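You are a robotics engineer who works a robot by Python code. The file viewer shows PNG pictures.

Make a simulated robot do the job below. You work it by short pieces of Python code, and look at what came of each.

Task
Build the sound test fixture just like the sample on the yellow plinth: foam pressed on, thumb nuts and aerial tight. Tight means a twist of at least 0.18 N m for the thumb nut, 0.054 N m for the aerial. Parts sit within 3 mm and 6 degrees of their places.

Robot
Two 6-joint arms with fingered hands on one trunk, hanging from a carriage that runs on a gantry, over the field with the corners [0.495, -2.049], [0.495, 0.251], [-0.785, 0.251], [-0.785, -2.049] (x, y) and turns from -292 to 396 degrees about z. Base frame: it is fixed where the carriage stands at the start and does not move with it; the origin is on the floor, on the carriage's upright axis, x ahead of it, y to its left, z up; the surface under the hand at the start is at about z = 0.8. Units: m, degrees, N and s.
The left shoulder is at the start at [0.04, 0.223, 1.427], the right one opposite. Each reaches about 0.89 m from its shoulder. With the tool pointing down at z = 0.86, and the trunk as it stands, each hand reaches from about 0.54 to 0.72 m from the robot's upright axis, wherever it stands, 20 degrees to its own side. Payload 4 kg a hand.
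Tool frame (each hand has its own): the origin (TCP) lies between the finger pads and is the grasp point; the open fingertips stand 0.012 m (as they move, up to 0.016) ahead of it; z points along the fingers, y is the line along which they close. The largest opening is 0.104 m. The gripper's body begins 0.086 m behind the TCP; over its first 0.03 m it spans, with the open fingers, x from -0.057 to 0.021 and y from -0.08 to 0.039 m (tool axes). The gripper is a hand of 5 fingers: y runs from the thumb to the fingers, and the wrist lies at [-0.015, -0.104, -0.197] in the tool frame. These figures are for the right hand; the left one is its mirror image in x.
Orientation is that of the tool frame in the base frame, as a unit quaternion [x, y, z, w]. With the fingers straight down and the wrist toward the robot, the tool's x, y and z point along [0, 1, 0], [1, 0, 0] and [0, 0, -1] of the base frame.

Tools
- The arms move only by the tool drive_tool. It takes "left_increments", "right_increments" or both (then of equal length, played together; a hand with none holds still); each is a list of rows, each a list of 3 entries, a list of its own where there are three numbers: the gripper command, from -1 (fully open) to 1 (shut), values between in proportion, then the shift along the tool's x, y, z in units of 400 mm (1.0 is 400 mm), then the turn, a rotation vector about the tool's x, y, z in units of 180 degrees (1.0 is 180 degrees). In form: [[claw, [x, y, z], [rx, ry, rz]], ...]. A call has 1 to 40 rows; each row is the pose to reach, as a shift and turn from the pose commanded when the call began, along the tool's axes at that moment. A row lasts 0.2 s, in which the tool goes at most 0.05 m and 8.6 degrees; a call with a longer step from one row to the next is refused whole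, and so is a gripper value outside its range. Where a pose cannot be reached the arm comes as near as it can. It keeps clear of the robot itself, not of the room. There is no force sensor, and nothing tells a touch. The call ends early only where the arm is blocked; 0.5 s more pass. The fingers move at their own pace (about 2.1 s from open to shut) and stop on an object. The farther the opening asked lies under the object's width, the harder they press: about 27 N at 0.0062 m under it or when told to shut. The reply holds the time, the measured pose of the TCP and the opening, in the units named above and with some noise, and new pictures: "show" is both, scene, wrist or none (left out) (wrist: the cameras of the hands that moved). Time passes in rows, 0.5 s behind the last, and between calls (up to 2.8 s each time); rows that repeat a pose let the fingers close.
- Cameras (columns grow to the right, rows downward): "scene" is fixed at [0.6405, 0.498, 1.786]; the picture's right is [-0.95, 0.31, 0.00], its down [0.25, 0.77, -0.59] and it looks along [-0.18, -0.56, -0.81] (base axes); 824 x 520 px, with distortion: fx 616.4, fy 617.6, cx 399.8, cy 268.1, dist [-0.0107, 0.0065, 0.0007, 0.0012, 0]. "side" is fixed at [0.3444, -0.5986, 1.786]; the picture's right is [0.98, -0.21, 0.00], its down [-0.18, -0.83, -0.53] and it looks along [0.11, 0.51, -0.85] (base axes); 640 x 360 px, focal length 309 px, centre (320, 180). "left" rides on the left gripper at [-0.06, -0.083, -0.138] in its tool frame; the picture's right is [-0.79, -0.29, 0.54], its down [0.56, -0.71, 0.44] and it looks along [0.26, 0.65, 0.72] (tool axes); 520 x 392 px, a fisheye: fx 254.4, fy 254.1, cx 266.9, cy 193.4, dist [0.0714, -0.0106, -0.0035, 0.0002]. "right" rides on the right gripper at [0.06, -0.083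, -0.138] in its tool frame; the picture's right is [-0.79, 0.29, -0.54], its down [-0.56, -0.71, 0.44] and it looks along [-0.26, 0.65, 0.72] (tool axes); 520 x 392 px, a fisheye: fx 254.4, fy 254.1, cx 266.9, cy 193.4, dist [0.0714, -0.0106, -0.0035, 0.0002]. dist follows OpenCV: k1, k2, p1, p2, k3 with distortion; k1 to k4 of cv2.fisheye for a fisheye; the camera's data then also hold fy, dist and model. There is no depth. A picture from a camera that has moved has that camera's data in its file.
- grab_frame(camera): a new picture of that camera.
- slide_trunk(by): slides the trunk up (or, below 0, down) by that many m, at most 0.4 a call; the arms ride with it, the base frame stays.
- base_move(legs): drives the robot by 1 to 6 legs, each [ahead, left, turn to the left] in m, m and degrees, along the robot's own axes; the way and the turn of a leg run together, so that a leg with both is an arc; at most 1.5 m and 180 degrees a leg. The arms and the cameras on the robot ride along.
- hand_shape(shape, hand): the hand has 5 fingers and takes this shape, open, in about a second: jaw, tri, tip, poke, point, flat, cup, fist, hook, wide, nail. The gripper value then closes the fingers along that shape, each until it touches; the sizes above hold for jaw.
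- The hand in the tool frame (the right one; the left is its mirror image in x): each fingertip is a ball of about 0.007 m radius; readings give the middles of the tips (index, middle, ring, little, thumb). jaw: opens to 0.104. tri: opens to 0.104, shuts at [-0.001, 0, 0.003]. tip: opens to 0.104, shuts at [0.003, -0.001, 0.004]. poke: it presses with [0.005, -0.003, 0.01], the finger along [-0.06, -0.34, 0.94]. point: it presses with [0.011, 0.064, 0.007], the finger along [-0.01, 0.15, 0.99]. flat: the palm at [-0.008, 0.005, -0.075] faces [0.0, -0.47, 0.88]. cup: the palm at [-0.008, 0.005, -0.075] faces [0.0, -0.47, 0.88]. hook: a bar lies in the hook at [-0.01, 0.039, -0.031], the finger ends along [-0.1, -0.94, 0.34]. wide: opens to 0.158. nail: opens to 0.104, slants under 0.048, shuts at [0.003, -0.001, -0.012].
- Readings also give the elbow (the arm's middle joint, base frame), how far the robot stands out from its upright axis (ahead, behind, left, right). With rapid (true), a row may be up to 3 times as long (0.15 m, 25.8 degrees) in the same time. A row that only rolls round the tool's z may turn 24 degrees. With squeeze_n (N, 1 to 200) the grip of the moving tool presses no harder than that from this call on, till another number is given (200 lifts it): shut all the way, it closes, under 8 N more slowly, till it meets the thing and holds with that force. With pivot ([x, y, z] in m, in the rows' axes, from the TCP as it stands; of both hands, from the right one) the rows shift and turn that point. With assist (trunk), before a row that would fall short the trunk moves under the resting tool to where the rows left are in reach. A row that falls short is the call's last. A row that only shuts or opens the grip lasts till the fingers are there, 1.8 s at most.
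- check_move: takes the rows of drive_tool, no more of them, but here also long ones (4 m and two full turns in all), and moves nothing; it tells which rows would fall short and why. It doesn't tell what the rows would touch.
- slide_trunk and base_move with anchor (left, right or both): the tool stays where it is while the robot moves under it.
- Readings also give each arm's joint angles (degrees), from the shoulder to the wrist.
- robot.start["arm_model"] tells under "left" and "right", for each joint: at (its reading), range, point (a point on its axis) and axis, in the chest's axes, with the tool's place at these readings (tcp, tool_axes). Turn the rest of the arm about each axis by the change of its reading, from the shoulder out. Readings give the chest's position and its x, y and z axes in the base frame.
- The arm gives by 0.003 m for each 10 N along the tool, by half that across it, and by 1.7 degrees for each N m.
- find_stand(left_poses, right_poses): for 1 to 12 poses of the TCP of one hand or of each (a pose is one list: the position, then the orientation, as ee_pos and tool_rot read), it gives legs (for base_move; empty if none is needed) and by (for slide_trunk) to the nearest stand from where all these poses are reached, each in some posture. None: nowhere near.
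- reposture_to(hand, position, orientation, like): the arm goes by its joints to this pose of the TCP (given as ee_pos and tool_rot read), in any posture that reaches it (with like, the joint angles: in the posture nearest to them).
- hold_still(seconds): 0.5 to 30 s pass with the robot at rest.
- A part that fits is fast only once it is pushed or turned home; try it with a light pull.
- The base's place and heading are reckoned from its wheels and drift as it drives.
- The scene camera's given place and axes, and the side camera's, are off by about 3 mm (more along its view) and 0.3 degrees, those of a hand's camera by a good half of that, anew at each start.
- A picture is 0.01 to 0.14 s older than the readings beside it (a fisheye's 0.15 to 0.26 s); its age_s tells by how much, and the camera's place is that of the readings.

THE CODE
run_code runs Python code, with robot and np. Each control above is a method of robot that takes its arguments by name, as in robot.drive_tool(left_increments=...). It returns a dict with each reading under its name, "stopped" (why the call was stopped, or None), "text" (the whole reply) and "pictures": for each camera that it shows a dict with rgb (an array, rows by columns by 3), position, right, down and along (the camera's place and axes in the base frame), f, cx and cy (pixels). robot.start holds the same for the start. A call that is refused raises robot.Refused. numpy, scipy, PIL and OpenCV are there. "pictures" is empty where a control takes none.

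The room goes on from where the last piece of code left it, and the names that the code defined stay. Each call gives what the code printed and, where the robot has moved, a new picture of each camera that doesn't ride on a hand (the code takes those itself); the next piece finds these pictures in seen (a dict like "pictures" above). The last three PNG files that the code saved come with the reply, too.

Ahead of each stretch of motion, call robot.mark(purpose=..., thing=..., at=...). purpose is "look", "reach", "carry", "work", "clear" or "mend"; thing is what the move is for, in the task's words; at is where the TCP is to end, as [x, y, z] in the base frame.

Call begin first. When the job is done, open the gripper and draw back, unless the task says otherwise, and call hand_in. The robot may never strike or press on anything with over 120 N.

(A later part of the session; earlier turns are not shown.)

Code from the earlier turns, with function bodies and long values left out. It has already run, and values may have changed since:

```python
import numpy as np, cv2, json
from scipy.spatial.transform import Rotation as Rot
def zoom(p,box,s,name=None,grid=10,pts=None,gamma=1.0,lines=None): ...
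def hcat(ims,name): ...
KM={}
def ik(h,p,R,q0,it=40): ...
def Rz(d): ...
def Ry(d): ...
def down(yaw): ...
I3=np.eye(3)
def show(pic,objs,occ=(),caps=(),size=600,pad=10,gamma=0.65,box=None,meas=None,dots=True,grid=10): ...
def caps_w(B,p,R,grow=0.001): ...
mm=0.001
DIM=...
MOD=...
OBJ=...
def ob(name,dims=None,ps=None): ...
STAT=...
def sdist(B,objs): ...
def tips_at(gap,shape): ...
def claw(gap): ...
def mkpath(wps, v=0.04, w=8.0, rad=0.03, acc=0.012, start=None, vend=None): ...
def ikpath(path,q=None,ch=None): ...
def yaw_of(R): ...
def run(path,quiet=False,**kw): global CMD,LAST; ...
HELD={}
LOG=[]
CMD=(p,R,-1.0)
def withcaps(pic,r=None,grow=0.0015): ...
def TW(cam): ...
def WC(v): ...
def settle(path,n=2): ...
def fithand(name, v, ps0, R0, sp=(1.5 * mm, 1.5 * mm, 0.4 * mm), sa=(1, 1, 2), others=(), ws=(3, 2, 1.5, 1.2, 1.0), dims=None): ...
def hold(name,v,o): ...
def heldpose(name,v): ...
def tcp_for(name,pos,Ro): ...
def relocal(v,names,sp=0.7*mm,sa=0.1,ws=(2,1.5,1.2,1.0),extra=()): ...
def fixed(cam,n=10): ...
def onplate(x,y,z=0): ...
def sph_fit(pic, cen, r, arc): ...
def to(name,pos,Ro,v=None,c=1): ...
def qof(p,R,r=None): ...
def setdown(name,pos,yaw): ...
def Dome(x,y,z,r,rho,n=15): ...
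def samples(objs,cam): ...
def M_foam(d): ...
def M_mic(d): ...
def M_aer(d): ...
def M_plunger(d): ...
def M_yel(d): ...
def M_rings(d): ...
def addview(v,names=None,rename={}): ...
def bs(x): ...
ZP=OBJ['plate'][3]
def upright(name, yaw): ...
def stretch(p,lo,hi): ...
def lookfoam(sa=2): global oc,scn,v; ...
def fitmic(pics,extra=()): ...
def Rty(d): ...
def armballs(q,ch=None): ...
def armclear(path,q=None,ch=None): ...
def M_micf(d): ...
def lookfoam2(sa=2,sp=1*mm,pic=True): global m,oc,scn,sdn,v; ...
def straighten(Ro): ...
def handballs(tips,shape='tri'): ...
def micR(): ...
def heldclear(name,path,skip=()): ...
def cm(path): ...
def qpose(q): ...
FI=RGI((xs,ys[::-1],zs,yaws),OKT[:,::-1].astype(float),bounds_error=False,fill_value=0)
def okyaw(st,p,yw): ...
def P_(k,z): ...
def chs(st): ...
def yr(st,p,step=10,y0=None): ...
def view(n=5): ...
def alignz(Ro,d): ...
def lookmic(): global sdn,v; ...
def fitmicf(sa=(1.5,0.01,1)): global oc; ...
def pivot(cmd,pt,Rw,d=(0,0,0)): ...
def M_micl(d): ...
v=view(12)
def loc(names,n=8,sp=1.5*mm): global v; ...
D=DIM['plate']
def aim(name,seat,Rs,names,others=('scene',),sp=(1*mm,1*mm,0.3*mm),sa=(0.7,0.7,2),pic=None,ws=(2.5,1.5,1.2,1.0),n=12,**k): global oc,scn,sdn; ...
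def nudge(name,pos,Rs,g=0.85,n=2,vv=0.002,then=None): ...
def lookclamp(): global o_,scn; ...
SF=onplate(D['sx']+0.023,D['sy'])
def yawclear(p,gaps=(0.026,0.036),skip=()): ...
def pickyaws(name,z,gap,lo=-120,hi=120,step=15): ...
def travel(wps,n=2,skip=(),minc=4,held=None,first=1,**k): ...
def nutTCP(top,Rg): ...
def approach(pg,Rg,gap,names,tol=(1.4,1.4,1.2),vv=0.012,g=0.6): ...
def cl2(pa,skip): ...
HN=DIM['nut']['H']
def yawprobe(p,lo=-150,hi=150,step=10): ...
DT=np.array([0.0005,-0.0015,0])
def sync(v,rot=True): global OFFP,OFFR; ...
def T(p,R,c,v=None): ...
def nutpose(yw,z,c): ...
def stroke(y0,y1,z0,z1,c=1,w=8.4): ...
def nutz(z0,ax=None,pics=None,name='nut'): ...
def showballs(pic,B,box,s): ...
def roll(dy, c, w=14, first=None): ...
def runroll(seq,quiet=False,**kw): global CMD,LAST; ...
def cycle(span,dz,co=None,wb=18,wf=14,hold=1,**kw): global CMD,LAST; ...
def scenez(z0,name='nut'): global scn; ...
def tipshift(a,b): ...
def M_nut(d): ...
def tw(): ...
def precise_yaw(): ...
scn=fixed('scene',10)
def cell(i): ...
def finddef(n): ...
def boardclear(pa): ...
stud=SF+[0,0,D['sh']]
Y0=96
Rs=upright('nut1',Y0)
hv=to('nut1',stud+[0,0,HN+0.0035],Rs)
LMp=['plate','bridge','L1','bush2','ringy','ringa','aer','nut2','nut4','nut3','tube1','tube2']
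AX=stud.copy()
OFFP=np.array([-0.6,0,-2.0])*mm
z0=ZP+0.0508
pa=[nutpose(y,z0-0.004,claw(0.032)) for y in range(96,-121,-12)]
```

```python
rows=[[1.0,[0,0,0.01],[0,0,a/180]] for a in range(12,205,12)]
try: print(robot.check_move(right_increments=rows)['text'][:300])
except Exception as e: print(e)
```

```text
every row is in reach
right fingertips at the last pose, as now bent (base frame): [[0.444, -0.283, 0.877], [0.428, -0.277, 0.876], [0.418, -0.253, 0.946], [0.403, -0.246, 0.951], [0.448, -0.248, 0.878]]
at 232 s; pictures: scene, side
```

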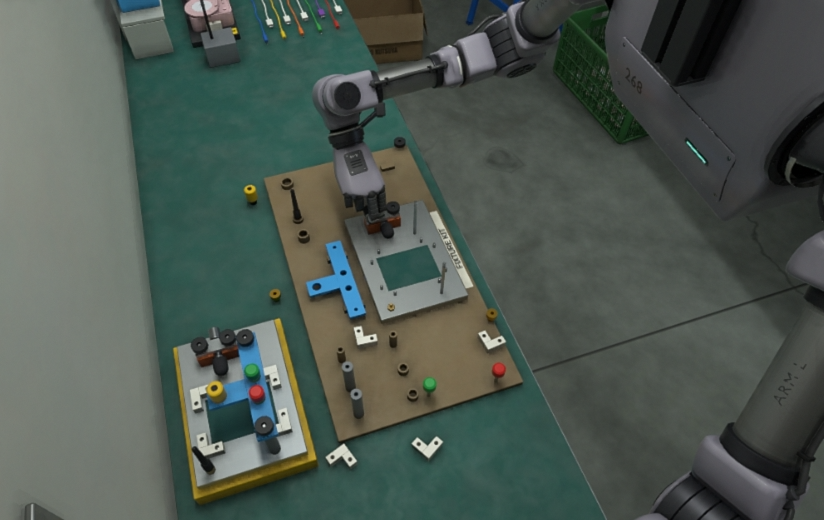

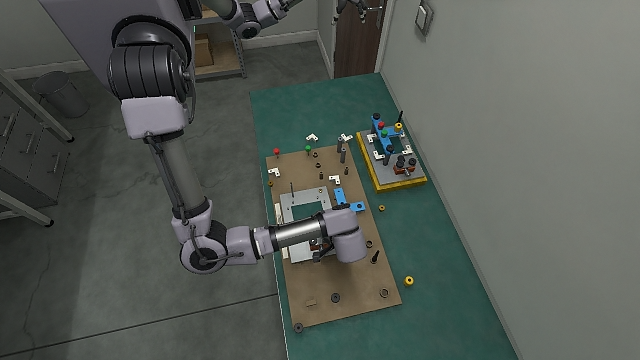

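```python
w=nutpose(96,z0,1); print(((w[0]-CMD[0])*1e3).round(1))
run(mkpath([w],v=0.002),quiet=True)
runroll(roll(-200,1,w=12)+[(-200,1)]*2)
aim('nut1',stud+[0,0,HN],Rs,LMp,others=('scene',),sa=(1,1,0.01),sp=(0.5*mm,0.5*mm,0.5*mm),pic=[])
nutz(ZP+0.053); nutz(ZP+0.053,pics=[scn])
```

```text
[-0.2 -0.3 -3.3]
t 237.1 pos [ 0.4443 -0.2642  0.883 ] yaw -103.8 | off mm [-0.4 -1.7  3.5] deg [ 0.   -0.    0.22] gap 20.3 tips [[6.9, 16.0, 2.9], [-9.9, 13.8, 2.6], [0.4, -19.0, 2.8]] 
relocal tcp shift [ 1.64  1.12 -0.19] [0.   0.04 0.05] n 383 med 0.23
true [ 0.4434 -0.2647  0.8823] yaw -103.94 OFF [ 0.5  0.8 -2.8] [-0.04 -0.06 -0.06]
nut1 shift [ 0.43  0.11 -0.07] rot [0.41 0.77 0.  ] n 58 med 0.31 sd [0.17 0.2  0.35] [0.88 0.84 0.01]
 in hand [-1.03 -0.84 -0.73] axis [ 0.0088  0.0151 -0.9998]
 part - seat mm [-0.42 -0.66 -6.88] rot [  0.72  -1.31 160.05]
nut top over plate 53.21 sd 0.27 xy [ 0.05 -0.03] n 34 med 0.29
nut top over plate 53.45 sd 1.24 xy [-0.07  0.01] n 17 med 0.20
at 237 s; pictures: scene, side, a.png
```

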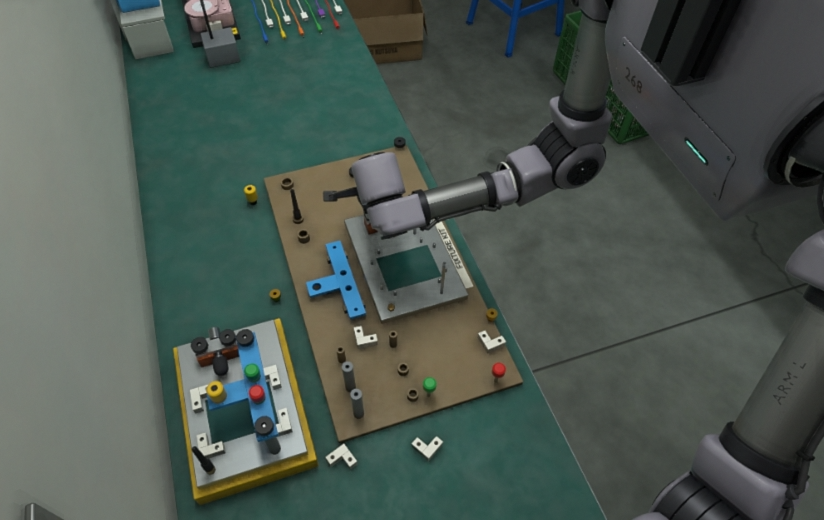

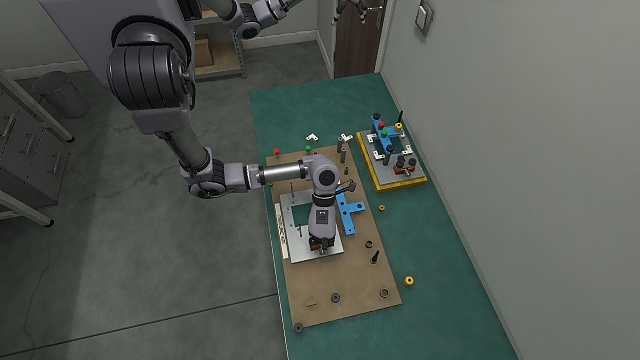

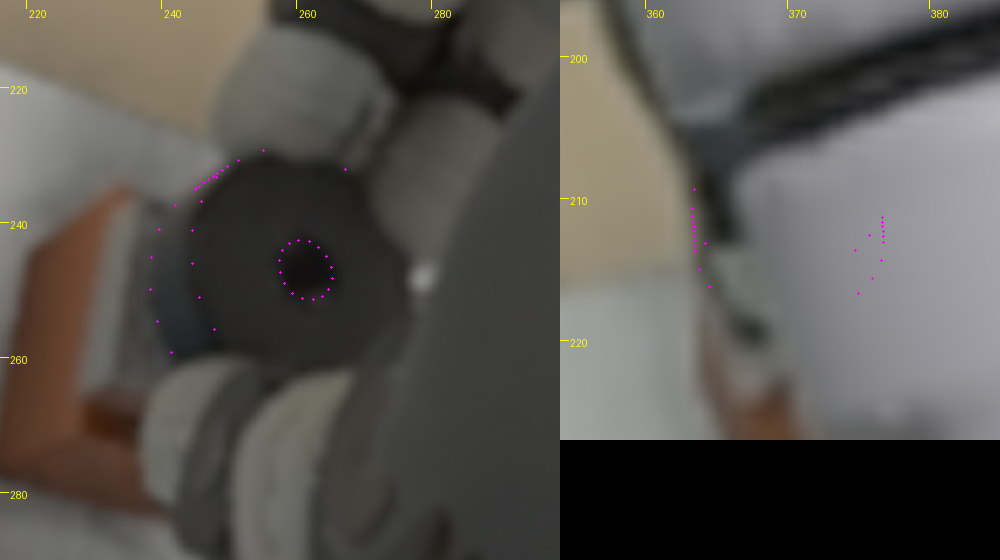

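```python
CO=claw(0.032); ZN=ZP+0.053
def lz(z0,n=8):
    global v
    v=view(n); 
    import io,contextlib
    with contextlib.redirect_stdout(io.StringIO()): relocal(v,[k for k in LMp if k in OBJ and k not in HELD],sp=1.5*mm,sa=0.15,ws=(4,3,2,1.5,1.2,1))
    v['caps']=caps_w(handballs(v['tips']),v['p'],v['R'],0.0005)
    print('   yaw lag %.2f'%((yaw_of(v['R'])-yaw_of(CMD[1])+180)%360-180),'axis in hand',(v['R'].T@(np.r_[AX[:2],z0]-v['p'])*1e3).round(1),'tw',tw(),end=' ')
    return nutz(z0)
for i in range(4):
    cycle(200,-0.0003 if i==0 else 0.0005,wb=20,wf=15,hold=1,squeeze_n=12); ZN=lz(ZN-0.0005)
```

```text
t 245.5 pos [ 0.4466 -0.2651  0.8811] yaw -103.8 | off mm [ 1.9 -2.6  1.3] deg [ 0.   -0.    0.22] gap 19.5 tips [[6.3, 15.1, 3.7], [-9.9, 16.9, 3.8], [-0.2, -18.3, 1.9]] 
   yaw lag 1.61 axis in hand [-2.3 -1.1 -0.8] tw -1.6 nut top over plate 52.72 sd 0.25 xy [ 0.07 -0.06] n 31 med 0.28
t 253.5 pos [ 0.4463 -0.2639  0.8795] yaw -103.9 | off mm [ 1.6 -1.4  0.2] deg [ 0.11 -0.01  0.11] gap 18.1 tips [[7.0, 15.2, 4.2], [-9.9, 16.9, 3.8], [-0.2, -16.4, 2.4]] 
   yaw lag 1.53 axis in hand [-2.6  0.4 -2. ] tw -1.3 nut top over plate 51.94 sd 0.26 xy [ 0.09 -0.08] n 32 med 0.35
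t 262.2 pos [ 0.4463 -0.2637  0.8805] yaw -103.8 | off mm [ 1.6 -1.2  1.7] deg [ 0.11 -0.01  0.22] gap 18.6 tips [[6.8, 17.1, 3.6], [-9.9, 16.9, 3.8], [0.1, -17.3, 3.1]] 
   yaw lag 0.22 axis in hand [-1.5  0.1 -1.8] tw -1.7 nut top over plate 51.77 sd 0.24 xy [-0.06  0.06] n 37 med 0.28
t 270.3 pos [ 0.4474 -0.2645  0.8794] yaw -104.3 | off mm [ 2.7 -2.   1.1] deg [-0.36 -0.07 -0.25] gap 16.9 tips [[6.6, 15.4, 4.5], [-9.9, 16.9, 3.8], [0.1, -17.3, 3.1]] 
   yaw lag 0.88 axis in hand [-2.8 -0.4 -1.3] tw -1.8 nut top over plate 50.96 sd 0.26 xy [ 0.06 -0.05] n 30 med 0.40
at 270 s; pictures: scene, side
```

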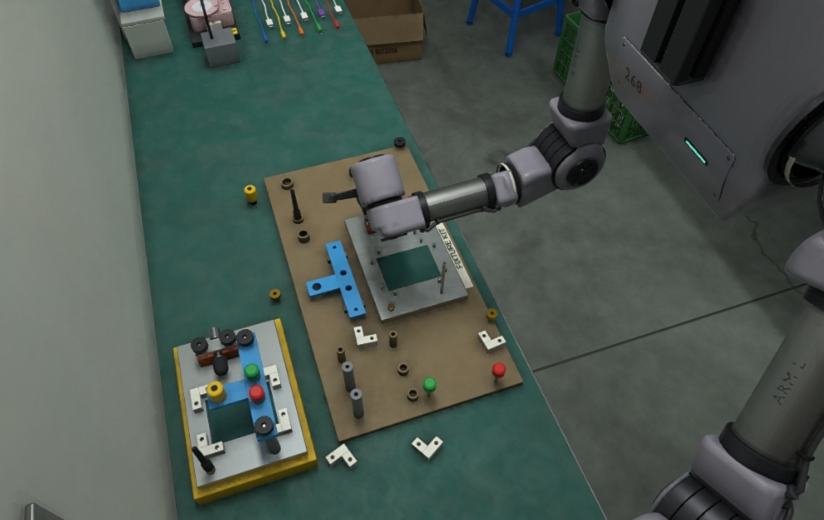

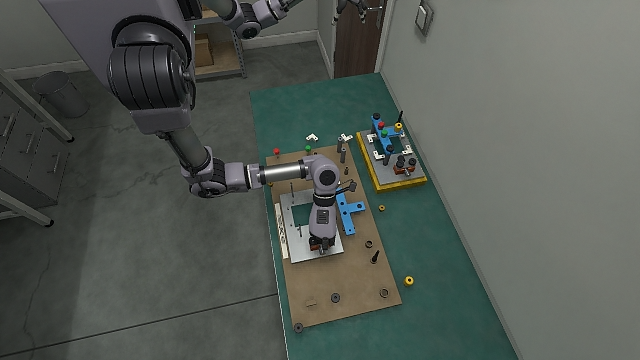

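```python
DIM['nut']['hole']=1
for i in range(3):
    cycle(200,0.0004,wb=20,wf=15,hold=2); ZN=lz(ZN-0.0005)
show(v['c'],[(M_nut(DIM['nut']),I3,np.r_[AX[:2],ZN])],caps=v['caps'],size=550,pad=14,gamma=0.5).save('a.png')
```

```text
t 278.8 pos [ 0.447  -0.2648  0.8789] yaw -103.8 | off mm [ 2.3 -2.3  1. ] deg [ 0.11 -0.01  0.22] gap 17.6 tips [[6.6, 15.4, 4.5], [-9.8, 15.7, 3.9], [0.1, -17.3, 3.1]] 
   yaw lag 0.10 axis in hand [-2.3 -0.8 -1.4] tw -1.7 nut top over plate 50.55 sd 0.27 xy [ 0.07 -0.06] n 34 med 0.38
t 287.1 pos [ 0.445  -0.2639  0.8779] yaw -103.9 | off mm [ 0.3 -1.4  0.4] deg [ 0.21 -0.14  0.11] gap 18.3 tips [[7.0, 16.0, 3.5], [-9.6, 15.1, 3.7], [0.4, -18.2, 2.8]] 
   yaw lag 0.29 axis in hand [-1.1 -1.1 -1.6] tw -1.7 nut top over plate 50.05 sd 0.26 xy [ 0.05 -0.04] n 36 med 0.31
t 296.0 pos [ 0.4491 -0.2667  0.8776] yaw -103.9 | off mm [ 4.4 -4.2  0.5] deg [-0.03 -0.23  0.11] gap 19.6 tips [[6.7, 12.3, 2.5], [-9.7, 18.2, 4.6], [5.6, -14.2, 2.4]] 
   yaw lag 0.16 axis in hand [-4.4 -0.3 -1.3] tw -7.1 nut top over plate 49.14 sd 0.34 xy [ 0.1  -0.08] n 8 med 0.39
at 296 s; pictures: scene, side, a.png
```

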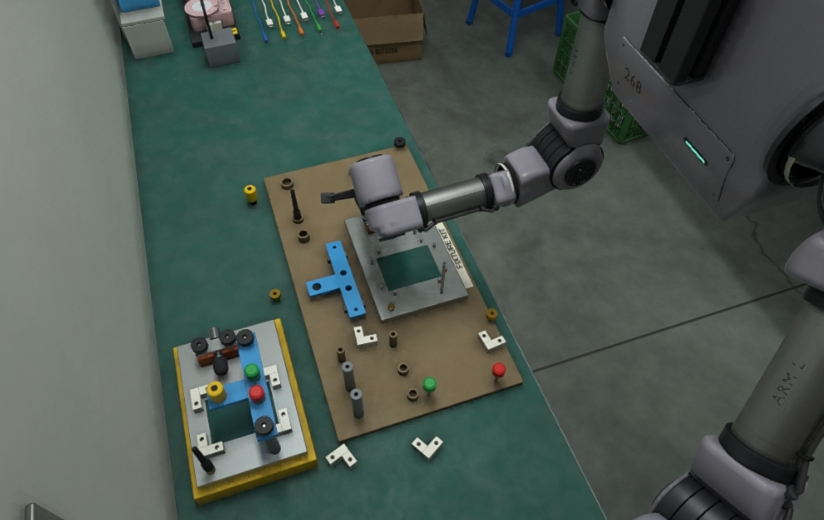

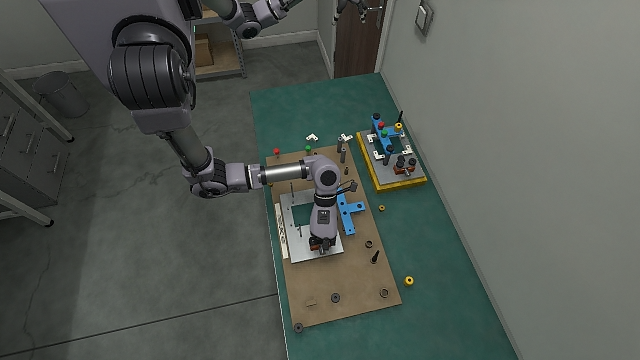

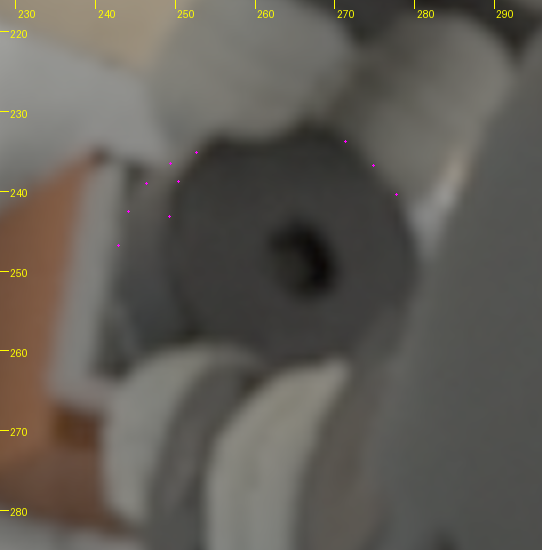

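```python
def py(n=20):
    global v
    import io,contextlib
    with contextlib.redirect_stdout(io.StringIO()):
        v=view(n); y0=yaw_of(v['R']); relocal(v,[k for k in LMp if k in OBJ and k not in HELD],sp=1.5*mm,sa=0.3,ws=(4,3,2,1.5,1.2,1,1))
    v['caps']=caps_w(handballs(v['tips']),v['p'],v['R'],0.0005); c=yaw_of(CMD[1]); f=lambda a:(a-c+180)%360-180
    print('lag cam %.2f enc %.2f'%(f(yaw_of(v['R'])),f(y0)),'axis',(v['R'].T@(np.r_[AX[:2],v['p'][2]]-v['p'])*1e3).round(1)[:2],'tips',(np.array(v['tips'])[[0,1,4]]*1e3).round(1).tolist())
    return zoom(v,(228,200,298,290),4.5,gamma=0.55)
ims=[py()]
runroll([(0,CO)]+roll(60,CO,w=18)+[(60,1),(60,1)],squeeze_n=27); ims.append(py())
runroll(roll(-48,1,w=8)+[(-48,1)]*2); ims.append(py())
runroll([(0,claw(0.034))]*2); ims.append(py()); nutz(ZP+0.049)
hcat(ims,'a.png')
```

```text
lag cam 0.15 enc -0.07 axis [-4.5 -0.3] tips [[6.7, 12.3, 2.5], [-9.7, 18.2, 4.6], [5.6, -14.2, 2.4]]
t 300.3 pos [ 0.4453 -0.2621  0.8775] yaw -43.8 | off mm [ 2.2 -1.4  0.4] deg [0.21 0.09 0.16] gap 17.6 tips [[6.7, 14.9, 3.6], [-10.0, 17.6, 3.6], [0.5, -15.8, 1.5]] 
lag cam 0.10 enc 0.09 axis [-2.6 -0.3] tips [[6.7, 14.9, 3.6], [-10.0, 17.6, 3.6], [0.5, -15.8, 1.5]]
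t 302.8 pos [ 0.4489 -0.2681  0.8799] yaw -91.7 | off mm [ 4.4 -6.1  2.8] deg [-0.23 -0.11  0.28] gap 8.7 tips [[5.4, 9.4, 2.0], [-9.4, 13.7, 3.5], [10.0, 2.2, -2.8]] 
lag cam 0.27 enc 0.08 axis [-5.2 -4.6] tips [[5.4, 9.4, 2.0], [-9.4, 13.7, 3.5], [10.0, 2.2, -2.8]]
t 304.1 pos [ 0.4452 -0.2629  0.878 ] yaw -91.7 | off mm [ 0.7 -0.9  0.9] deg [ 0.11 -0.    0.28] gap 34.9 tips [[8.5, 24.1, 3.5], [-10.3, 24.2, 3.6], [-0.9, -27.2, 3.0]] 
lag cam 0.22 enc 0.08 axis [-1.7 -0. ] tips [[8.5, 24.1, 3.5], [-10.3, 24.2, 3.6], [-0.9, -27.2, 3.0]]
nut top over plate 48.93 sd 0.38 xy [-0.01  0.01] n 18 med 0.42
at 304 s; pictures: scene, side, a.png
```

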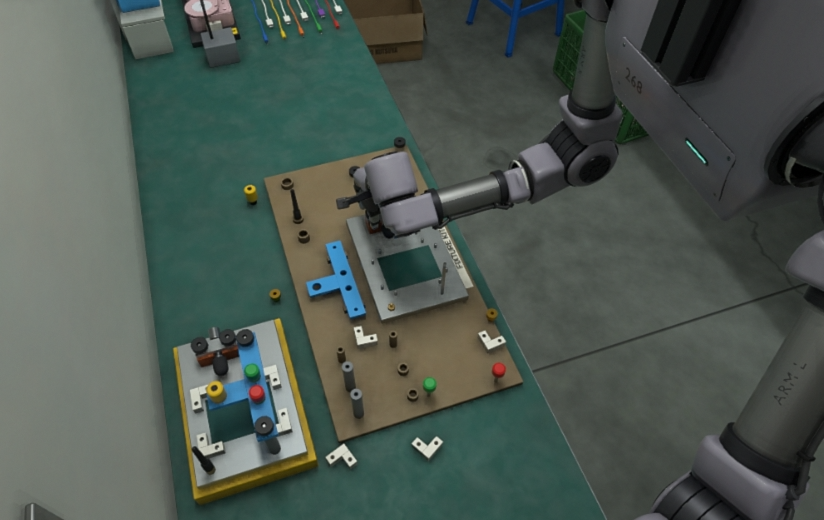

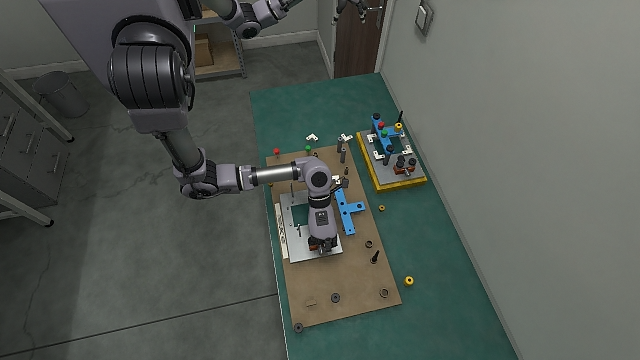

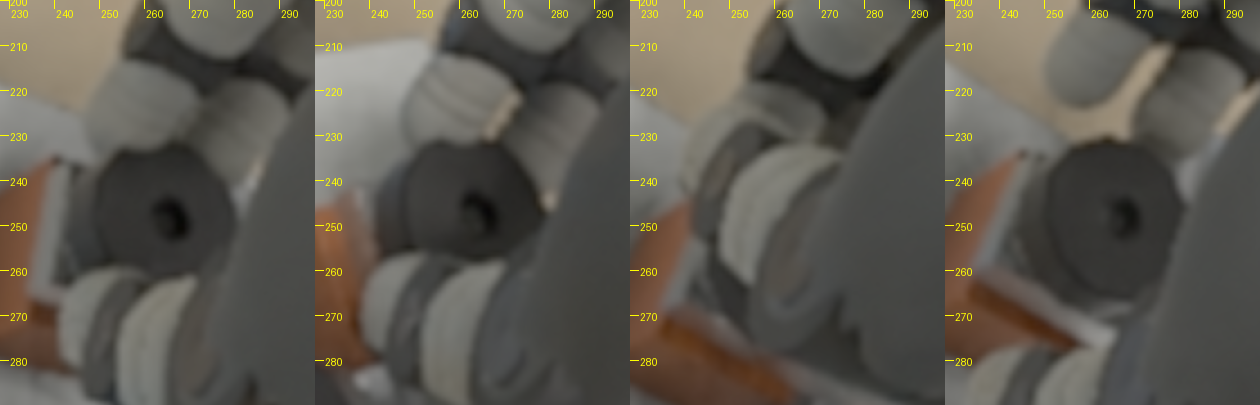

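```python
for c,r in LOG[-34:]:
    if 190<r['time_s']:
        t=(np.array(r['right_fingertips'])[[0,1,4]]*1e3).round(1); R=Rot.from_quat(r['right_tool_rot']).as_matrix()
        print(r['time_s'],'yaw %.0f lag %.2f'%(yaw_of(c[1]),yaw_of(R)-yaw_of(c[1])),'c %.2f'%c[2],'off tool',(c[1].T@(np.array(r['right_ee_pos'])-c[0])*1e3).round(1),t.tolist())
```

```text
196.3 yaw -40 lag 0.16 c 1.00 off tool [0.4 1.8 1.2] [[6.4, 15.1, 3.6], [-10.5, 16.8, 4.0], [0.2, -15.5, 3.2]]
204.0 yaw -40 lag 0.05 c 1.00 off tool [ 6.7  3.6 -2.6] [[5.0, 8.3, 2.1], [-9.8, 16.6, 4.8], [1.8, -12.7, 3.0]]
211.5 yaw -40 lag 0.41 c 1.00 off tool [ 7.8  3.7 -1.4] [[6.0, 10.8, 2.0], [-9.4, 17.9, 4.4], [1.7, -14.2, 3.1]]
215.6 yaw 5 lag -0.22 c 1.00 off tool [-2.7  1.6 -0.4] [[6.6, 17.4, 3.6], [-10.0, 17.1, 3.7], [-1.1, -15.9, 3.0]]
217.8 yaw -25 lag 0.35 c 1.00 off tool [ 2.   2.4 -1.1] [[6.5, 12.3, 2.5], [-9.8, 18.0, 3.1], [-1.9, -14.7, 1.2]]
219.5 yaw -25 lag 0.09 c 0.31 off tool [-0.6  2.3 -2.6] [[8.7, 24.9, 4.1], [-9.9, 24.6, 3.9], [-0.2, -26.0, 3.0]]
223.4 yaw -13 lag -0.07 c 0.31 off tool [ 0.4  2.  -2.7] [[8.7, 24.9, 4.1], [-9.9, 24.6, 3.9], [-0.2, -26.0, 3.0]]
224.4 yaw -13 lag -0.07 c 0.31 off tool [-0.3  2.9 -2.2] [[8.7, 24.9, 4.1], [-9.9, 24.6, 3.9], [-0.2, -26.0, 3.0]]
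226.1 yaw -13 lag -0.07 c 1.00 off tool [-0.4  3.  -2.4] [[7.5, 16.3, 3.9], [-9.8, 14.8, 3.4], [0.0, -19.5, 3.5]]
230.5 yaw 96 lag -0.04 c 1.00 off tool [-1.1 -1.9 -2.4] [[7.0, 16.1, 2.6], [-10.5, 15.2, 3.2], [0.0, -19.5, 3.5]]
232.0 yaw 96 lag -0.26 c 1.00 off tool [-1.8 -2.3 -1.8] [[7.0, 16.1, 2.6], [-10.2, 15.1, 4.6], [0.3, -19.4, 2.6]]
232.8 yaw 96 lag -0.15 c 1.00 off tool [-1.4 -1.4 -2.3] [[7.3, 16.5, 3.4], [-9.7, 14.8, 3.5], [0.5, -17.5, 1.5]]
237.1 yaw -104 lag 0.22 c 1.00 off tool [ 0.   1.8 -3.5] [[6.9, 16.0, 2.9], [-9.9, 13.8, 2.6], [0.4, -19.0, 2.8]]
245.5 yaw -104 lag 0.22 c 1.00 off tool [ 2.5  2.1 -1.3] [[6.3, 15.1, 3.7], [-9.9, 16.9, 3.8], [-0.2, -18.3, 1.9]]
253.5 yaw -104 lag 0.11 c 1.00 off tool [ 1.9  1.  -0.2] [[7.0, 15.2, 4.2], [-9.9, 16.9, 3.8], [-0.2, -16.4, 2.4]]
262.2 yaw -104 lag 0.22 c 1.00 off tool [ 1.9  0.8 -1.7] [[6.8, 17.1, 3.6], [-9.9, 16.9, 3.8], [0.1, -17.3, 3.1]]
270.3 yaw -104 lag -0.25 c 1.00 off tool [ 3.1  1.3 -1.1] [[6.6, 15.4, 4.5], [-9.9, 16.9, 3.8], [0.1, -17.3, 3.1]]
278.8 yaw -104 lag 0.22 c 1.00 off tool [ 2.8  1.7 -1. ] [[6.6, 15.4, 4.5], [-9.8, 15.7, 3.9], [0.1, -17.3, 3.1]]
287.1 yaw -104 lag 0.11 c 1.00 off tool [ 0.7  1.3 -0.4] [[7.0, 16.0, 3.5], [-9.6, 15.1, 3.7], [0.4, -18.2, 2.8]]
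296.0 yaw -104 lag 0.11 c 1.00 off tool [ 5.3  3.  -0.5] [[6.7, 12.3, 2.5], [-9.7, 18.2, 4.6], [5.6, -14.2, 2.4]]
300.3 yaw -44 lag 0.16 c 1.00 off tool [ 0.5  2.5 -0.4] [[6.7, 14.9, 3.6], [-10.0, 17.6, 3.6], [0.5, -15.8, 1.5]]
302.8 yaw -92 lag 0.28 c 1.00 off tool [ 4.6  5.9 -2.8] [[5.4, 9.4, 2.0], [-9.4, 13.7, 3.5], [10.0, 2.2, -2.8]]
304.1 yaw -92 lag 0.28 c 0.35 off tool [ 0.7  0.9 -0.9] [[8.5, 24.1, 3.5], [-10.3, 24.2, 3.6], [-0.9, -27.2, 3.0]]
at 304 s; pictures: none, as the robot has not moved
```

```python
setdown('nut1',np.r_[AX[:2],ZP+0.0489],0)
dl=DIM['L']; HL=dl['h']; yp=OBJ['plate'][4]
cx_=D['p1x']+dl['ha']; cy_=D['p1y']+dl['hb']; print(cx_,cy_,D['p1x']+D['pd']+dl['hb'],D['p1y']-D['pd']+dl['ha'])
LT={k:(onplate(sx*cx_,D['wc']+sy*cy_,HL),ps+yp) for k,(sx,sy,ps) in dict(A=(1,-1,90),B=(-1,-1,0),C=(-1,1,-90),D=(1,1,180)).items()}
# grips: centre in the L's frame, hand yaw - psi, shape, open gap
GR={'xo':((0.027,0.0073),-90,'tri',0.024),'yo':((0.0073,0.027),180,'tri',0.024),'xi':((0.029,0.0073),90,'tip',0.024),'yi':((0.0073,0.029),0,'tip',0.024),'dg':((0.0105,0.0105),-135,'tri',0.026),
    'xop':((0.029,0.0073),-90,'tip',0.024),'yop':((0.0073,0.029),180,'tip',0.024)}
def Lpose(pos,psi,g,dz=-0.001):
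    c,de,sh,gap=GR[g]; R=down(psi+de); p=np.array(pos)+Rz(psi)@np.array([*c,dz])
    if sh=='tip': p=p-R@np.array([0.002,0,0])
    return p,R
def Lclear(pos,psi,g,skip):
    p,R=Lpose(pos,psi,g); pa=[(p+[0,0,dz],R,claw(GR[g][3])) for dz in(0,0.01,0.02,0.035,0.05,0.07,0.09)]
    B=np.vstack([caps_w(np.vstack([handballs(tips_at(GR[g][3],GR[g][2])),[[0.06,-0.094,-0.148,0.022]]]),a,b,0) for a,b,_ in pa])
    out={k:sdist(B,[ob(k)]).min() for k in OBJ if k not in skip}
    if pos[2]<0.82: out['board']=sdist(B,[([STAT[0][0][0]],I3,np.zeros(3))]).min()
    out['other']=sdist(B[B[:,2]>0.84],STAT).min()
    if 'plate' in out: out['plate']=sdist(B,[(MOD['plate'](D)[2:],*ob('plate')[1:])]).min()
    k=min(out,key=out.get); return k,out[k]*1e3
for g in GR:
    print(g,' | '.join('%s y%d %s %.0f'%(n,(OBJ[n][4]+GR[g][1]+180)%360-180,*Lclear(OBJ[n][1:4],OBJ[n][4],g,(n,))) for n in('L1','L2','L3','L4')),'\n     ',' | '.join('%s y%d %s %.0f'%(n,(t[1]+GR[g][1]+180)%360-180,*Lclear(*t,g,())) for n,t in LT.items()))
```

```text
0.07091241800489209 0.05787888508642464 0.07095691722697392 0.05783438586434281
xo L1 y84 tube1 10 | L2 y96 red 15 | L3 y-71 other -0 | L4 y119 board 28 
      A y0 plate 10 | B y-89 plate -6 | C y-179 plate 5 | D y90 plate -1
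yo L1 y-5 bridge 13 | L2 y6 bush1 17 | L3 y-161 other -23 | L4 y29 board 29 
      A y-89 micl -1 | B y-179 plate 10 | C y90 plate -5 | D y0 plate 10
xi L1 y-95 tube2 6 | L2 y-83 bush1 18 | L3 y108 other -14 | L4 y-60 green 21 
      A y-179 plate 9 | B y90 plate -14 | C y0 plate 9 | D y-89 plate 8
yi L1 y174 tube2 16 | L2 y-173 bush1 13 | L3 y18 other 9 | L4 y-150 board 26 
      A y90 micl 8 | B y0 plate -6 | C y-89 plate -12 | D y-179 plate 9
dg L1 y39 tube1 -3 | L2 y51 red 17 | L3 y-116 board -7 | L4 y74 other 30 
      A y-44 nut1 0 | B y-134 plate 8 | C y135 plate -3 | D y45 plate 2
xop L1 y84 tube1 10 | L2 y96 red 15 | L3 y-71 other -0 | L4 y119 board 28 
      A y0 plate 9 | B y-89 plate -8 | C y-179 plate 5 | D y90 plate 9
yop L1 y-5 bridge 19 | L2 y6 bush1 13 | L3 y-161 other -23 | L4 y29 board 26 
      A y-89 micl 4 | B y-179 plate 9 | C y90 plate -5 | D y0 plate 9
at 304 s; pictures: none, as the robot has not moved
```

```python
print(finddef('okyaw') and '', [ (g[0],g[-1],len(g)) for g in FI.grid])
PS={}
for n,g in [('L1','yo'),('L1','xi'),('L2','yo'),('L2','xi'),('L2','dg'),('L3','yi'),('L4','yo'),('L4','xi'),('L4','dg')]:
    p,R=Lpose(OBJ[n][1:4],OBJ[n][4],g); PS[n+g]=(p,yaw_of(R))
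for n,g in [('A','yi'),('B','yo'),('B','dg'),('C','xi'),('D','yo')]:
    p,R=Lpose(*LT[n],g); PS[n+g]=(p,yaw_of(R))
import itertools
ST=np.array(list(itertools.product(np.arange(-0.2,0.31,0.025),np.arange(-0.5,0.251,0.025),range(-45,106,7),(-0.1,-0.05,0,0.05,0.1))))
def okall(p,yw,dzs=(0,0.10),dy=6):
    h=np.radians(ST[:,2]); d=np.array(p)[None,:2]-ST[:,:2]; x=np.cos(h)*d[:,0]+np.sin(h)*d[:,1]; y=-np.sin(h)*d[:,0]+np.cos(h)*d[:,1]; ok=np.ones(len(ST),bool)
    for dz in dzs:
        for e in(-dy,dy):
            ok&=FI(np.c_[x,y,p[2]+dz-1.4274-ST[:,3],(yw+e-ST[:,2]+180)%360-180])>0.9
    return ok
OK={k:okall(*a) for k,a in PS.items()}
def summ(*ks):
    m=np.all([OK[k] for k in ks],0); s=ST[m]
    print(ks,m.sum(),'' if not m.any() else (s.min(0).round(2).tolist(),s.max(0).round(2).tolist(),s.mean(0).round(2).tolist()))
for k in OK: summ(k)
summ('L1yo','Dyo'); summ('L3yi','Ayi'); summ('L4xi','Cxi'); summ('L2xi','Cxi'); summ('L1xi','Cxi'); summ('L2yo','Byo'); summ('L4yo','Byo'); summ('L1yo','Byo'); summ('L2dg','Bdg');summ('L4dg','Bdg')
```

```text
[(np.float64(-0.1), np.float64(0.74), 22), (np.float64(-0.88), np.float64(0.04), 24), (np.float64(-0.76), np.float64(-0.35999999999999965), 9), (np.float64(-180.0), np.float64(180.0), 25)]
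('L1yo',) 8437 ([-0.2, -0.5, -10.0, -0.1], [0.3, 0.25, 102.0, 0.1], [-0.02, -0.09, 55.61, 0.01])
('L1xi',) 455 ([-0.2, 0.03, 11.0, -0.05], [0.3, 0.25, 67.0, 0.1], [0.06, 0.2, 36.71, 0.08])
('L2yo',) 3690 ([-0.2, -0.5, 4.0, -0.1], [0.1, 0.25, 102.0, 0.1], [-0.13, -0.13, 71.09, 0.03])
('L2xi',) 229 ([-0.2, 0.0, 18.0, 0.05], [0.02, 0.25, 74.0, 0.1], [-0.13, 0.2, 45.33, 0.09])
('L2dg',) 4616 ([-0.2, -0.5, -31.0, -0.1], [0.3, 0.25, 102.0, 0.1], [-0.1, -0.13, 62.84, 0.02])
('L3yi',) 8182 ([-0.2, -0.5, 11.0, -0.1], [0.3, 0.25, 102.0, 0.1], [0.06, -0.04, 70.48, -0.0])
('L4yo',) 7442 ([-0.2, -0.5, 11.0, -0.1], [0.3, 0.25, 102.0, 0.1], [-0.02, -0.06, 71.72, -0.0])
('L4xi',) 1563 ([-0.2, -0.17, 25.0, -0.1], [0.15, 0.25, 102.0, 0.1], [-0.07, 0.14, 66.16, 0.05])
('L4dg',) 7799 ([-0.2, -0.5, 11.0, -0.1], [0.3, 0.25, 102.0, 0.1], [0.01, -0.07, 67.81, -0.01])
('Ayi',) 7092 ([-0.2, -0.5, -24.0, -0.1], [0.3, 0.25, 102.0, 0.1], [0.01, -0.16, 35.2, 0.02])
('Byo',) 2137 ([-0.2, -0.5, 25.0, -0.1], [0.27, 0.18, 102.0, 0.1], [-0.0, -0.28, 76.27, 0.06])
('Bdg',) 539 ([-0.2, -0.5, -31.0, -0.05], [0.3, 0.25, 102.0, 0.1], [0.03, -0.2, 70.09, 0.08])
('Cxi',) 4452 ([-0.2, -0.5, -45.0, -0.1], [0.3, 0.25, 102.0, 0.1], [-0.09, -0.07, 42.61, 0.04])
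('Dyo',) 7508 ([-0.2, -0.5, -31.0, -0.1], [0.3, 0.25, 102.0, 0.1], [-0.05, -0.1, 46.55, 0.02])
('L1yo', 'Dyo') 4539 ([-0.2, -0.5, -10.0, -0.1], [0.3, 0.25, 102.0, 0.1], [-0.05, -0.1, 51.85, 0.02])
('L3yi', 'Ayi') 16 ([-0.15, 0.15, 18.0, -0.1], [0.1, 0.25, 25.0, 0.1], [-0.05, 0.19, 21.94, -0.02])
('L4xi', 'Cxi') 0 
('L2xi', 'Cxi') 31 ([-0.2, 0.0, 18.0, 0.05], [-0.15, 0.25, 46.0, 0.1], [-0.18, 0.18, 29.06, 0.08])
('L1xi', 'Cxi') 27 ([-0.08, 0.05, 11.0, 0.0], [0.05, 0.25, 39.0, 0.1], [-0.01, 0.16, 20.33, 0.05])
('L2yo', 'Byo') 517 ([-0.2, -0.5, 39.0, -0.1], [0.1, 0.13, 102.0, 0.1], [-0.12, -0.29, 77.24, 0.05])
('L4yo', 'Byo') 285 ([-0.2, -0.42, 39.0, -0.05], [0.2, 0.18, 102.0, 0.1], [0.03, -0.17, 72.26, 0.06])
('L1yo', 'Byo') 1433 ([-0.2, -0.5, 25.0, -0.1], [0.22, 0.18, 102.0, 0.1], [0.01, -0.25, 74.86, 0.06])
('L2dg', 'Bdg') 309 ([-0.2, -0.5, -31.0, -0.05], [0.3, 0.25, 102.0, 0.1], [-0.04, -0.32, 85.1, 0.07])
('L4dg', 'Bdg') 138 ([-0.03, -0.45, 67.0, 0.0], [0.15, -0.05, 102.0, 0.1], [0.05, -0.22, 89.27, 0.09])
at 304 s; pictures: none, as the robot has not moved
```

```python
SM_=onplate(D['lx'],D['wc']-D['ls']); SP_=onplate(D['lx'],D['wc']+D['ls'])
def anyyaw(p,yws,dzs=(0,0.10)): return np.any([okall(p,y,dzs) for y in yws],0)
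OK['sp1']=anyyaw([0.5754,0.047,0.879],range(-30,31,15),(0,0.11)); OK['sp2']=anyyaw([0.5754,0.097,0.879],range(-30,61,15),(0,0.11))
OK['SM']=anyyaw(SM_+[0,0,0.065],range(-45,91,15),(0,0.11)); OK['SP']=anyyaw(SP_+[0,0,0.065],range(-45,91,15),(0,0.11))
OK['br0']=okall([0.554,-0.159,0.833],0,(0,0.11))&okall(onplate(D['lx']+0.028,D['wc']+0.004,0.085),0,(0,0.03))
OK['br90']=okall([0.556,-0.159,0.833],90,(0,0.11))&okall(onplate(D['lx']+0.03,D['wc']+0.004,0.085),90,(0,0.03))
J={'L3A':OK['L3yi']&OK['Ayi'],'L1C':OK['L1xi']&OK['Cxi'],'L2C':OK['L2xi']&OK['Cxi'],'L1D':OK['L1yo']&OK['Dyo'],'L2D':OK['L2yo']&OK['Dyo'],'L4D':OK['L4yo']&OK['Dyo'],
   'L1B':OK['L1yo']&OK['Byo'],'L2B':OK['L2yo']&OK['Byo'],'L4B':OK['L4yo']&OK['Byo'],'L2Bd':OK['L2dg']&OK['Bdg'],'sp':OK['sp1']&OK['sp2']&OK['SM']&OK['SP'],'br0':OK['br0'],'br90':OK['br90']}
sets={}
for i in range(len(ST)):
    k=tuple(n for n in J if J[n][i])
    if len(k)>=3: sets.setdefault(k,[]).append(i)
mx=[k for k in sets if not any(set(k)<set(o) for o in sets)]
for k in sorted(mx,key=lambda k:-len(k)): s=ST[sets[k]]; print(k,len(s),s.min(0).round(3).tolist(),s.max(0).round(3).tolist())
```

```text
('L1D', 'L2D', 'L4D', 'L1B', 'L2B', 'L4B', 'br0') 4 [-0.15, 0.0, 39.0, 0.05] [-0.125, 0.075, 46.0, 0.05]
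('L1D', 'L2D', 'L1B', 'L2B', 'L2Bd', 'sp', 'br0') 20 [-0.1, -0.45, 81.0, 0.05] [0.05, -0.225, 102.0, 0.1]
('L1D', 'L4D', 'L1B', 'L4B', 'sp', 'br0') 30 [-0.125, -0.2, 39.0, 0.05] [-0.0, 0.05, 81.0, 0.1]
('L1D', 'L1B', 'sp', 'br0', 'br90') 13 [-0.075, -0.3, 39.0, 0.0] [0.025, 0.025, 67.0, 0.1]
('L1C', 'L1D', 'L1B', 'br0', 'br90') 1 [0.05, 0.05, 39.0, 0.1] [0.05, 0.05, 39.0, 0.1]
('L2C', 'L1D', 'L2D', 'L4D') 1 [-0.175, 0.175, 32.0, 0.05] [-0.175, 0.175, 32.0, 0.05]
('L1D', 'L2D', 'L4D', 'sp') 4 [-0.175, -0.25, 18.0, -0.05] [-0.025, 0.225, 95.0, 0.1]
('L2D', 'L2B', 'br0', 'br90') 3 [-0.1, -0.45, 81.0, 0.0] [-0.075, -0.4, 81.0, 0.05]
('L1D', 'L4D', 'L2Bd', 'sp') 2 [-0.025, -0.25, 88.0, 0.1] [-0.0, -0.225, 95.0, 0.1]
('L1C', 'L1D', 'sp', 'br0') 4 [-0.025, 0.1, 11.0, 0.05] [-0.0, 0.2, 25.0, 0.05]
('L3A', 'L1C', 'L1D', 'br0') 2 [-0.025, 0.15, 25.0, 0.05] [-0.0, 0.15, 25.0, 0.05]
('L1D', 'L2D', 'L4D', 'L2Bd') 1 [0.025, -0.3, 102.0, 0.1] [0.025, -0.3, 102.0, 0.1]
('L2Bd', 'br0', 'br90') 1 [0.275, 0.225, -10.0, 0.1] [0.275, 0.225, -10.0, 0.1]
at 304 s; pictures: none, as the robot has not moved
```

```python
print(KM['right']['rng'].tolist()); import time
def solve(st,p,yw,R=None):
    c,A=chs(st); pl=A.T@(np.array(p)-c); yr_=(yw-st[2]+180)%360-180
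    if yr_<-150: yr_+=360
    y0=np.clip(yr_,-20,40); q=np.array([15,20,90,20,-60,0.]); q,e=ik('right',pl,down(y0),q,40)
    for y in np.linspace(y0,yr_,int(abs(yr_-y0)/25)+2)[1:]: q,e=ik('right',pl,down(y),q,30)
    return q,e
def marg(st,p,yw):
    q,e=solve(st,p,yw); rg=KM['right']['rng']; m=np.minimum(q-rg[:,0],rg[:,1]-q); m[2]=min(m[2],(q[2]-14)); m[4]=min(m[4],abs(q[4])-8)
    return m.min() if e<1e-3 else -e*1e3
t0=time.time()
for st in[(-0.01,0.15,25,0.05),(-0.03,0.15,28,0.07),(-0.05,0.12,33,0.07),(-0.14,0.04,42,0.05),(-0.1,0.05,42,0.07),(-0.08,0.08,38,0.07)]:
    print(st,' '.join('%s %.0f/%.0f'%(k,marg(st,PS[k][0],PS[k][1]),marg(st,PS[k][0]+[0,0,0.1],PS[k][1])) for k in('L3yi','Ayi','L1xi','L2xi','Cxi','L1yo','L2yo','L4yo','Byo','Dyo')))
print(time.time()-t0)
```

```text
[[-66.0, 170.0], [-11.0, 147.0], [2.0, 144.0], [-164.0, 164.0], [-115.0, 115.0], [-172.0, 172.0]]
(-0.01, 0.15, 25, 0.05) L3yi 8/7 Ayi 50/36 L1xi 11/11 L2xi -119/-190 Cxi 18/13 L1yo 22/26 L2yo 2/-30 L4yo 2/-6 Byo 8/-184 Dyo 26/33
(-0.03, 0.15, 28, 0.07) L3yi 9/11 Ayi 42/38 L1xi 14/13 L2xi -73/-130 Cxi 15/15 L1yo 24/29 L2yo 6/2 L4yo 6/4 Byo 12/-217 Dyo 22/34
(-0.05, 0.12, 33, 0.07) L3yi -9/14 Ayi 44/33 L1xi 16/12 L2xi -59/-110 Cxi 18/15 L1yo 26/31 L2yo 6/2 L4yo 8/7 Byo 15/-216 Dyo 23/33
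(-0.14, 0.04, 42, 0.05) L3yi -62/20 Ayi 40/37 L1xi -25/13 L2xi 1/-16 Cxi 29/24 L1yo 30/36 L2yo 10/8 L4yo 14/15 Byo 13/-191 Dyo 30/41
(-0.1, 0.05, 42, 0.07) L3yi -54/19 Ayi 45/29 L1xi -5/12 L2xi -13/-52 Cxi 25/20 L1yo 28/34 L2yo 7/4 L4yo 12/13 Byo 17/-218 Dyo 26/36
(-0.08, 0.08, 38, 0.07) L3yi -46/17 Ayi 44/31 L1xi 10/12 L2xi -36/-80 Cxi 22/18 L1yo 27/33 L2yo 7/3 L4yo 10/10 Byo 16/-217 Dyo 25/35
4.576157093048096
at 304 s; pictures: none, as the robot has not moved
```

```python
def Lpose(pos,psi,g,dz=-0.001,lean=0):
    c,de,sh,gap=GR[g]; R=down(psi+de)@Ry(-lean); ctr=np.array(pos)+Rz(psi)@np.array([*c,dz-0.0035])
    return ctr-R@np.array([0.002 if sh=='tip' else 0,0,0.0035]),R
print('lean check: -z of tool at yaw 0',(-Lpose([0,0,0],0,'yi',lean=25)[1][:,2]).round(2))
def Lclear(pos,psi,g,skip,lean=0):
    p,R=Lpose(pos,psi,g,lean=lean); pa=[(p+[0,0,dz],R,claw(GR[g][3])) for dz in(0,0.01,0.02,0.035,0.05,0.07,0.09)]
    B=np.vstack([caps_w(np.vstack([handballs(tips_at(GR[g][3],GR[g][2])),[[0.06,-0.094,-0.148,0.022]]]),a,b,0) for a,b,_ in pa])
    out={k:sdist(B,[ob(k)]).min() for k in OBJ if k not in skip}
    if pos[2]<0.82: out['board']=sdist(B,[([STAT[0][0][0]],I3,np.zeros(3))]).min()
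    out['other']=sdist(B[B[:,2]>0.84],STAT).min()
    if 'plate' in out: out['plate']=sdist(B,[(MOD['plate'](D)[2:],*ob('plate')[1:])]).min()
    k=min(out,key=out.get); return k,round(out[k]*1e3,1)
for ln in(-30,-25,-20,20,25,30): print(ln,Lclear(*LT['B'],'yi',(),ln),Lclear(OBJ['L3'][1:4],OBJ['L3'][4],'yi',('L3',),ln),Lclear(*LT['C'],'xi',(),ln),Lclear(OBJ['L1'][1:4],OBJ['L1'][4],'xi',('L1',),ln))
```

```text
lean check: -z of tool at yaw 0 [-0.    0.42  0.91]
-30 ('plate', np.float64(-10.1)) ('other', np.float64(-9.4)) ('plate', np.float64(0.7)) ('tube2', np.float64(-2.0))
-25 ('plate', np.float64(-16.0)) ('other', np.float64(-5.1)) ('plate', np.float64(5.9)) ('tube2', np.float64(-0.1))
-20 ('plate', np.float64(-9.5)) ('other', np.float64(-0.2)) ('plate', np.float64(9.3)) ('tube2', np.float64(-0.7))
20 ('plate', np.float64(3.7)) ('other', np.float64(16.7)) ('plate', np.float64(-9.5)) ('tube2', np.float64(17.4))
25 ('plate', np.float64(8.5)) ('other', np.float64(19.2)) ('plate', np.float64(-16.0)) ('other', np.float64(18.1))
30 ('plate', np.float64(9.2)) ('other', np.float64(22.1)) ('plate', np.float64(-10.1)) ('other', np.float64(18.4))
at 304 s; pictures: none, as the robot has not moved
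```

```python
from scipy.optimize import minimize
RG=KM['right']['rng']; QW={}
def solveR(st,p,R,key=None):
    c,A=chs(st); pl=A.T@(np.array(p)-c); Rl=A.T@R
    if key in QW:
        q,e=ik('right',pl,Rl,QW[key],25)
        if e<1e-3: QW[key]=q; return q,e
    q,e=solve(st,p,yaw_of(R)); q,e=ik('right',pl,Rl,q,40)
    if e<1e-3 and key is not None: QW[key]=q
    return q,e
def margR(st,p,R,key=None):
    q,e=solveR(st,p,R,key); m=np.minimum(q-RG[:,0],RG[:,1]-q); m[2]=min(m[2],(q[2]-16)); m[4]=min(m[4],-q[4]-10)
    return m.min() if e<1e-3 else -e*1e3
PZ={}
for n,g,ln in[('L1','xi',0),('L1','yo',0),('L1','xo',0),('L2','yo',0),('L2','xo',0),('L4','yo',0),('L4','xo',0),('L3','yi',25),('L3','yi',0)]: PZ[n+g+('l' if ln else '')]=Lpose(OBJ[n][1:4],OBJ[n][4],g,lean=ln)
for n,g,ln in[('A','xo',0),('A','yi',0),('B','yi',25),('C','xi',0),('D','yo',0)]: PZ[n+g+('l' if ln else '')]=Lpose(*LT[n],g,lean=ln)
def evalst(st,keys,up=0.09): return {k:round(min(margR(st,*PZ[k],key=(k,0)),margR(st,PZ[k][0]+[0,0,up],PZ[k][1],key=(k,1)))) for k in keys}
for st in[(-0.01,0.15,25,0.05),(0,0.2,30,0.05),(0,0.25,35,0.05),(-0.05,0.2,35,0.07),(-0.05,0.15,40,0.07),(0,0.2,45,0.1),(-0.1,0.2,25,0.05)]:
    print(st,evalst(st,PZ))
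```

```text
(-0.01, 0.15, 25, 0.05) {'L1xi': 11, 'L1yo': 22, 'L1xo': 36, 'L2yo': -25, 'L2xo': 21, 'L4yo': -3, 'L4xo': 11, 'L3yil': -3, 'L3yi': 7, 'Axo': 17, 'Ayi': 38, 'Byil': 19, 'Cxi': 15, 'Dyo': 24}
(0, 0.2, 30, 0.05) {'L1xi': 10, 'L1yo': 24, 'L1xo': 45, 'L2yo': 10, 'L2xo': 20, 'L4yo': 11, 'L4xo': 20, 'L3yil': 7, 'L3yi': 16, 'Axo': 5, 'Ayi': 22, 'Byil': 5, 'Cxi': -11, 'Dyo': 15}
(0, 0.25, 35, 0.05) {'L1xi': 10, 'L1yo': 17, 'L1xo': 31, 'L2yo': 8, 'L2xo': 8, 'L4yo': 20, 'L4xo': 30, 'L3yil': 17, 'L3yi': 22, 'Axo': -600, 'Ayi': 10, 'Byil': -809, 'Cxi': -732, 'Dyo': -487}
(-0.05, 0.2, 35, 0.07) {'L1xi': 14, 'L1yo': 19, 'L1xo': 34, 'L2yo': 15, 'L2xo': 25, 'L4yo': 17, 'L4xo': 26, 'L3yil': 7, 'L3yi': 13, 'Axo': 0, 'Ayi': -7, 'Byil': 8, 'Cxi': 2, 'Dyo': 10}
(-0.05, 0.15, 40, 0.07) {'L1xi': 11, 'L1yo': 22, 'L1xo': 38, 'L2yo': 13, 'L2xo': 25, 'L4yo': 16, 'L4xo': 26, 'L3yil': 5, 'L3yi': 13, 'Axo': 4, 'Ayi': 19, 'Byil': 9, 'Cxi': 3, 'Dyo': 14}
(0, 0.2, 45, 0.1) {'L1xi': 15, 'L1yo': 11, 'L1xo': 23, 'L2yo': 11, 'L2xo': 11, 'L4yo': 11, 'L4xo': 32, 'L3yil': 20, 'L3yi': 10, 'Axo': -111, 'Ayi': -33, 'Byil': -1, 'Cxi': -60, 'Dyo': 1}
(-0.1, 0.2, 25, 0.05) {'L1xi': -11, 'L1yo': 22, 'L1xo': -23, 'L2yo': 16, 'L2xo': 32, 'L4yo': 12, 'L4xo': -36, 'L3yil': -1557, 'L3yi': -30, 'Axo': 16, 'Ayi': -51, 'Byil': 27, 'Cxi': 16, 'Dyo': 21}
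at 304 s; pictures: none, as the robot has not moved
```

```python
def opt(keys,x0,n=120,up=0.09):
    def f(x):
        st=(x[0]/100,min(x[1]/100,0.245),x[2]*2,np.clip(x[3]/100,-0.2,0.18))
        m=np.array([min(margR(st,*PZ[k],key=(k,0)),margR(st,PZ[k][0]+[0,0,up],PZ[k][1],key=(k,1))) for k in keys]); m=np.maximum(m,-30)
        return 2*np.log(np.exp(-m/2).sum())
    x0=np.array([x0[0]*100,x0[1]*100,x0[2]/2,x0[3]*100]); r=minimize(f,x0,method='Nelder-Mead',options=dict(maxfev=n,initial_simplex=np.vstack([x0,x0+np.diag([-2,2,-2,2])])))
    st=(round(r.x[0]/100,3),round(min(r.x[1]/100,0.245),3),round(r.x[2]*2,1),round(float(np.clip(r.x[3]/100,-0.2,0.18)),3)); print([float(a) for a in st],evalst(st,keys,up)); return st
QW.clear(); t0=time.time()
s1=opt(['L1xi','Cxi','L3yil','Byil','L2xo','Axo','L4yo','Dyo'],(-0.04,0.16,33,0.06),up=0.07); print(time.time()-t0)
s2=opt(['L1xi','Cxi','L3yil','Byil','L2yo','Axo','L4xo','Dyo'],s1,up=0.07)
```

```text
[-0.078, 0.181, 29.2, 0.016] {'L1xi': 13, 'Cxi': 10, 'L3yil': 9, 'Byil': 17, 'L2xo': 26, 'Axo': 16, 'L4yo': 13, 'Dyo': 25}
5.355240821838379
[-0.073, 0.184, 28.9, 0.02] {'L1xi': 13, 'Cxi': 10, 'L3yil': 9, 'Byil': 17, 'L2yo': 14, 'Axo': 16, 'L4xo': 20, 'Dyo': 24}
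at 304 s; pictures: none, as the robot has not moved
```

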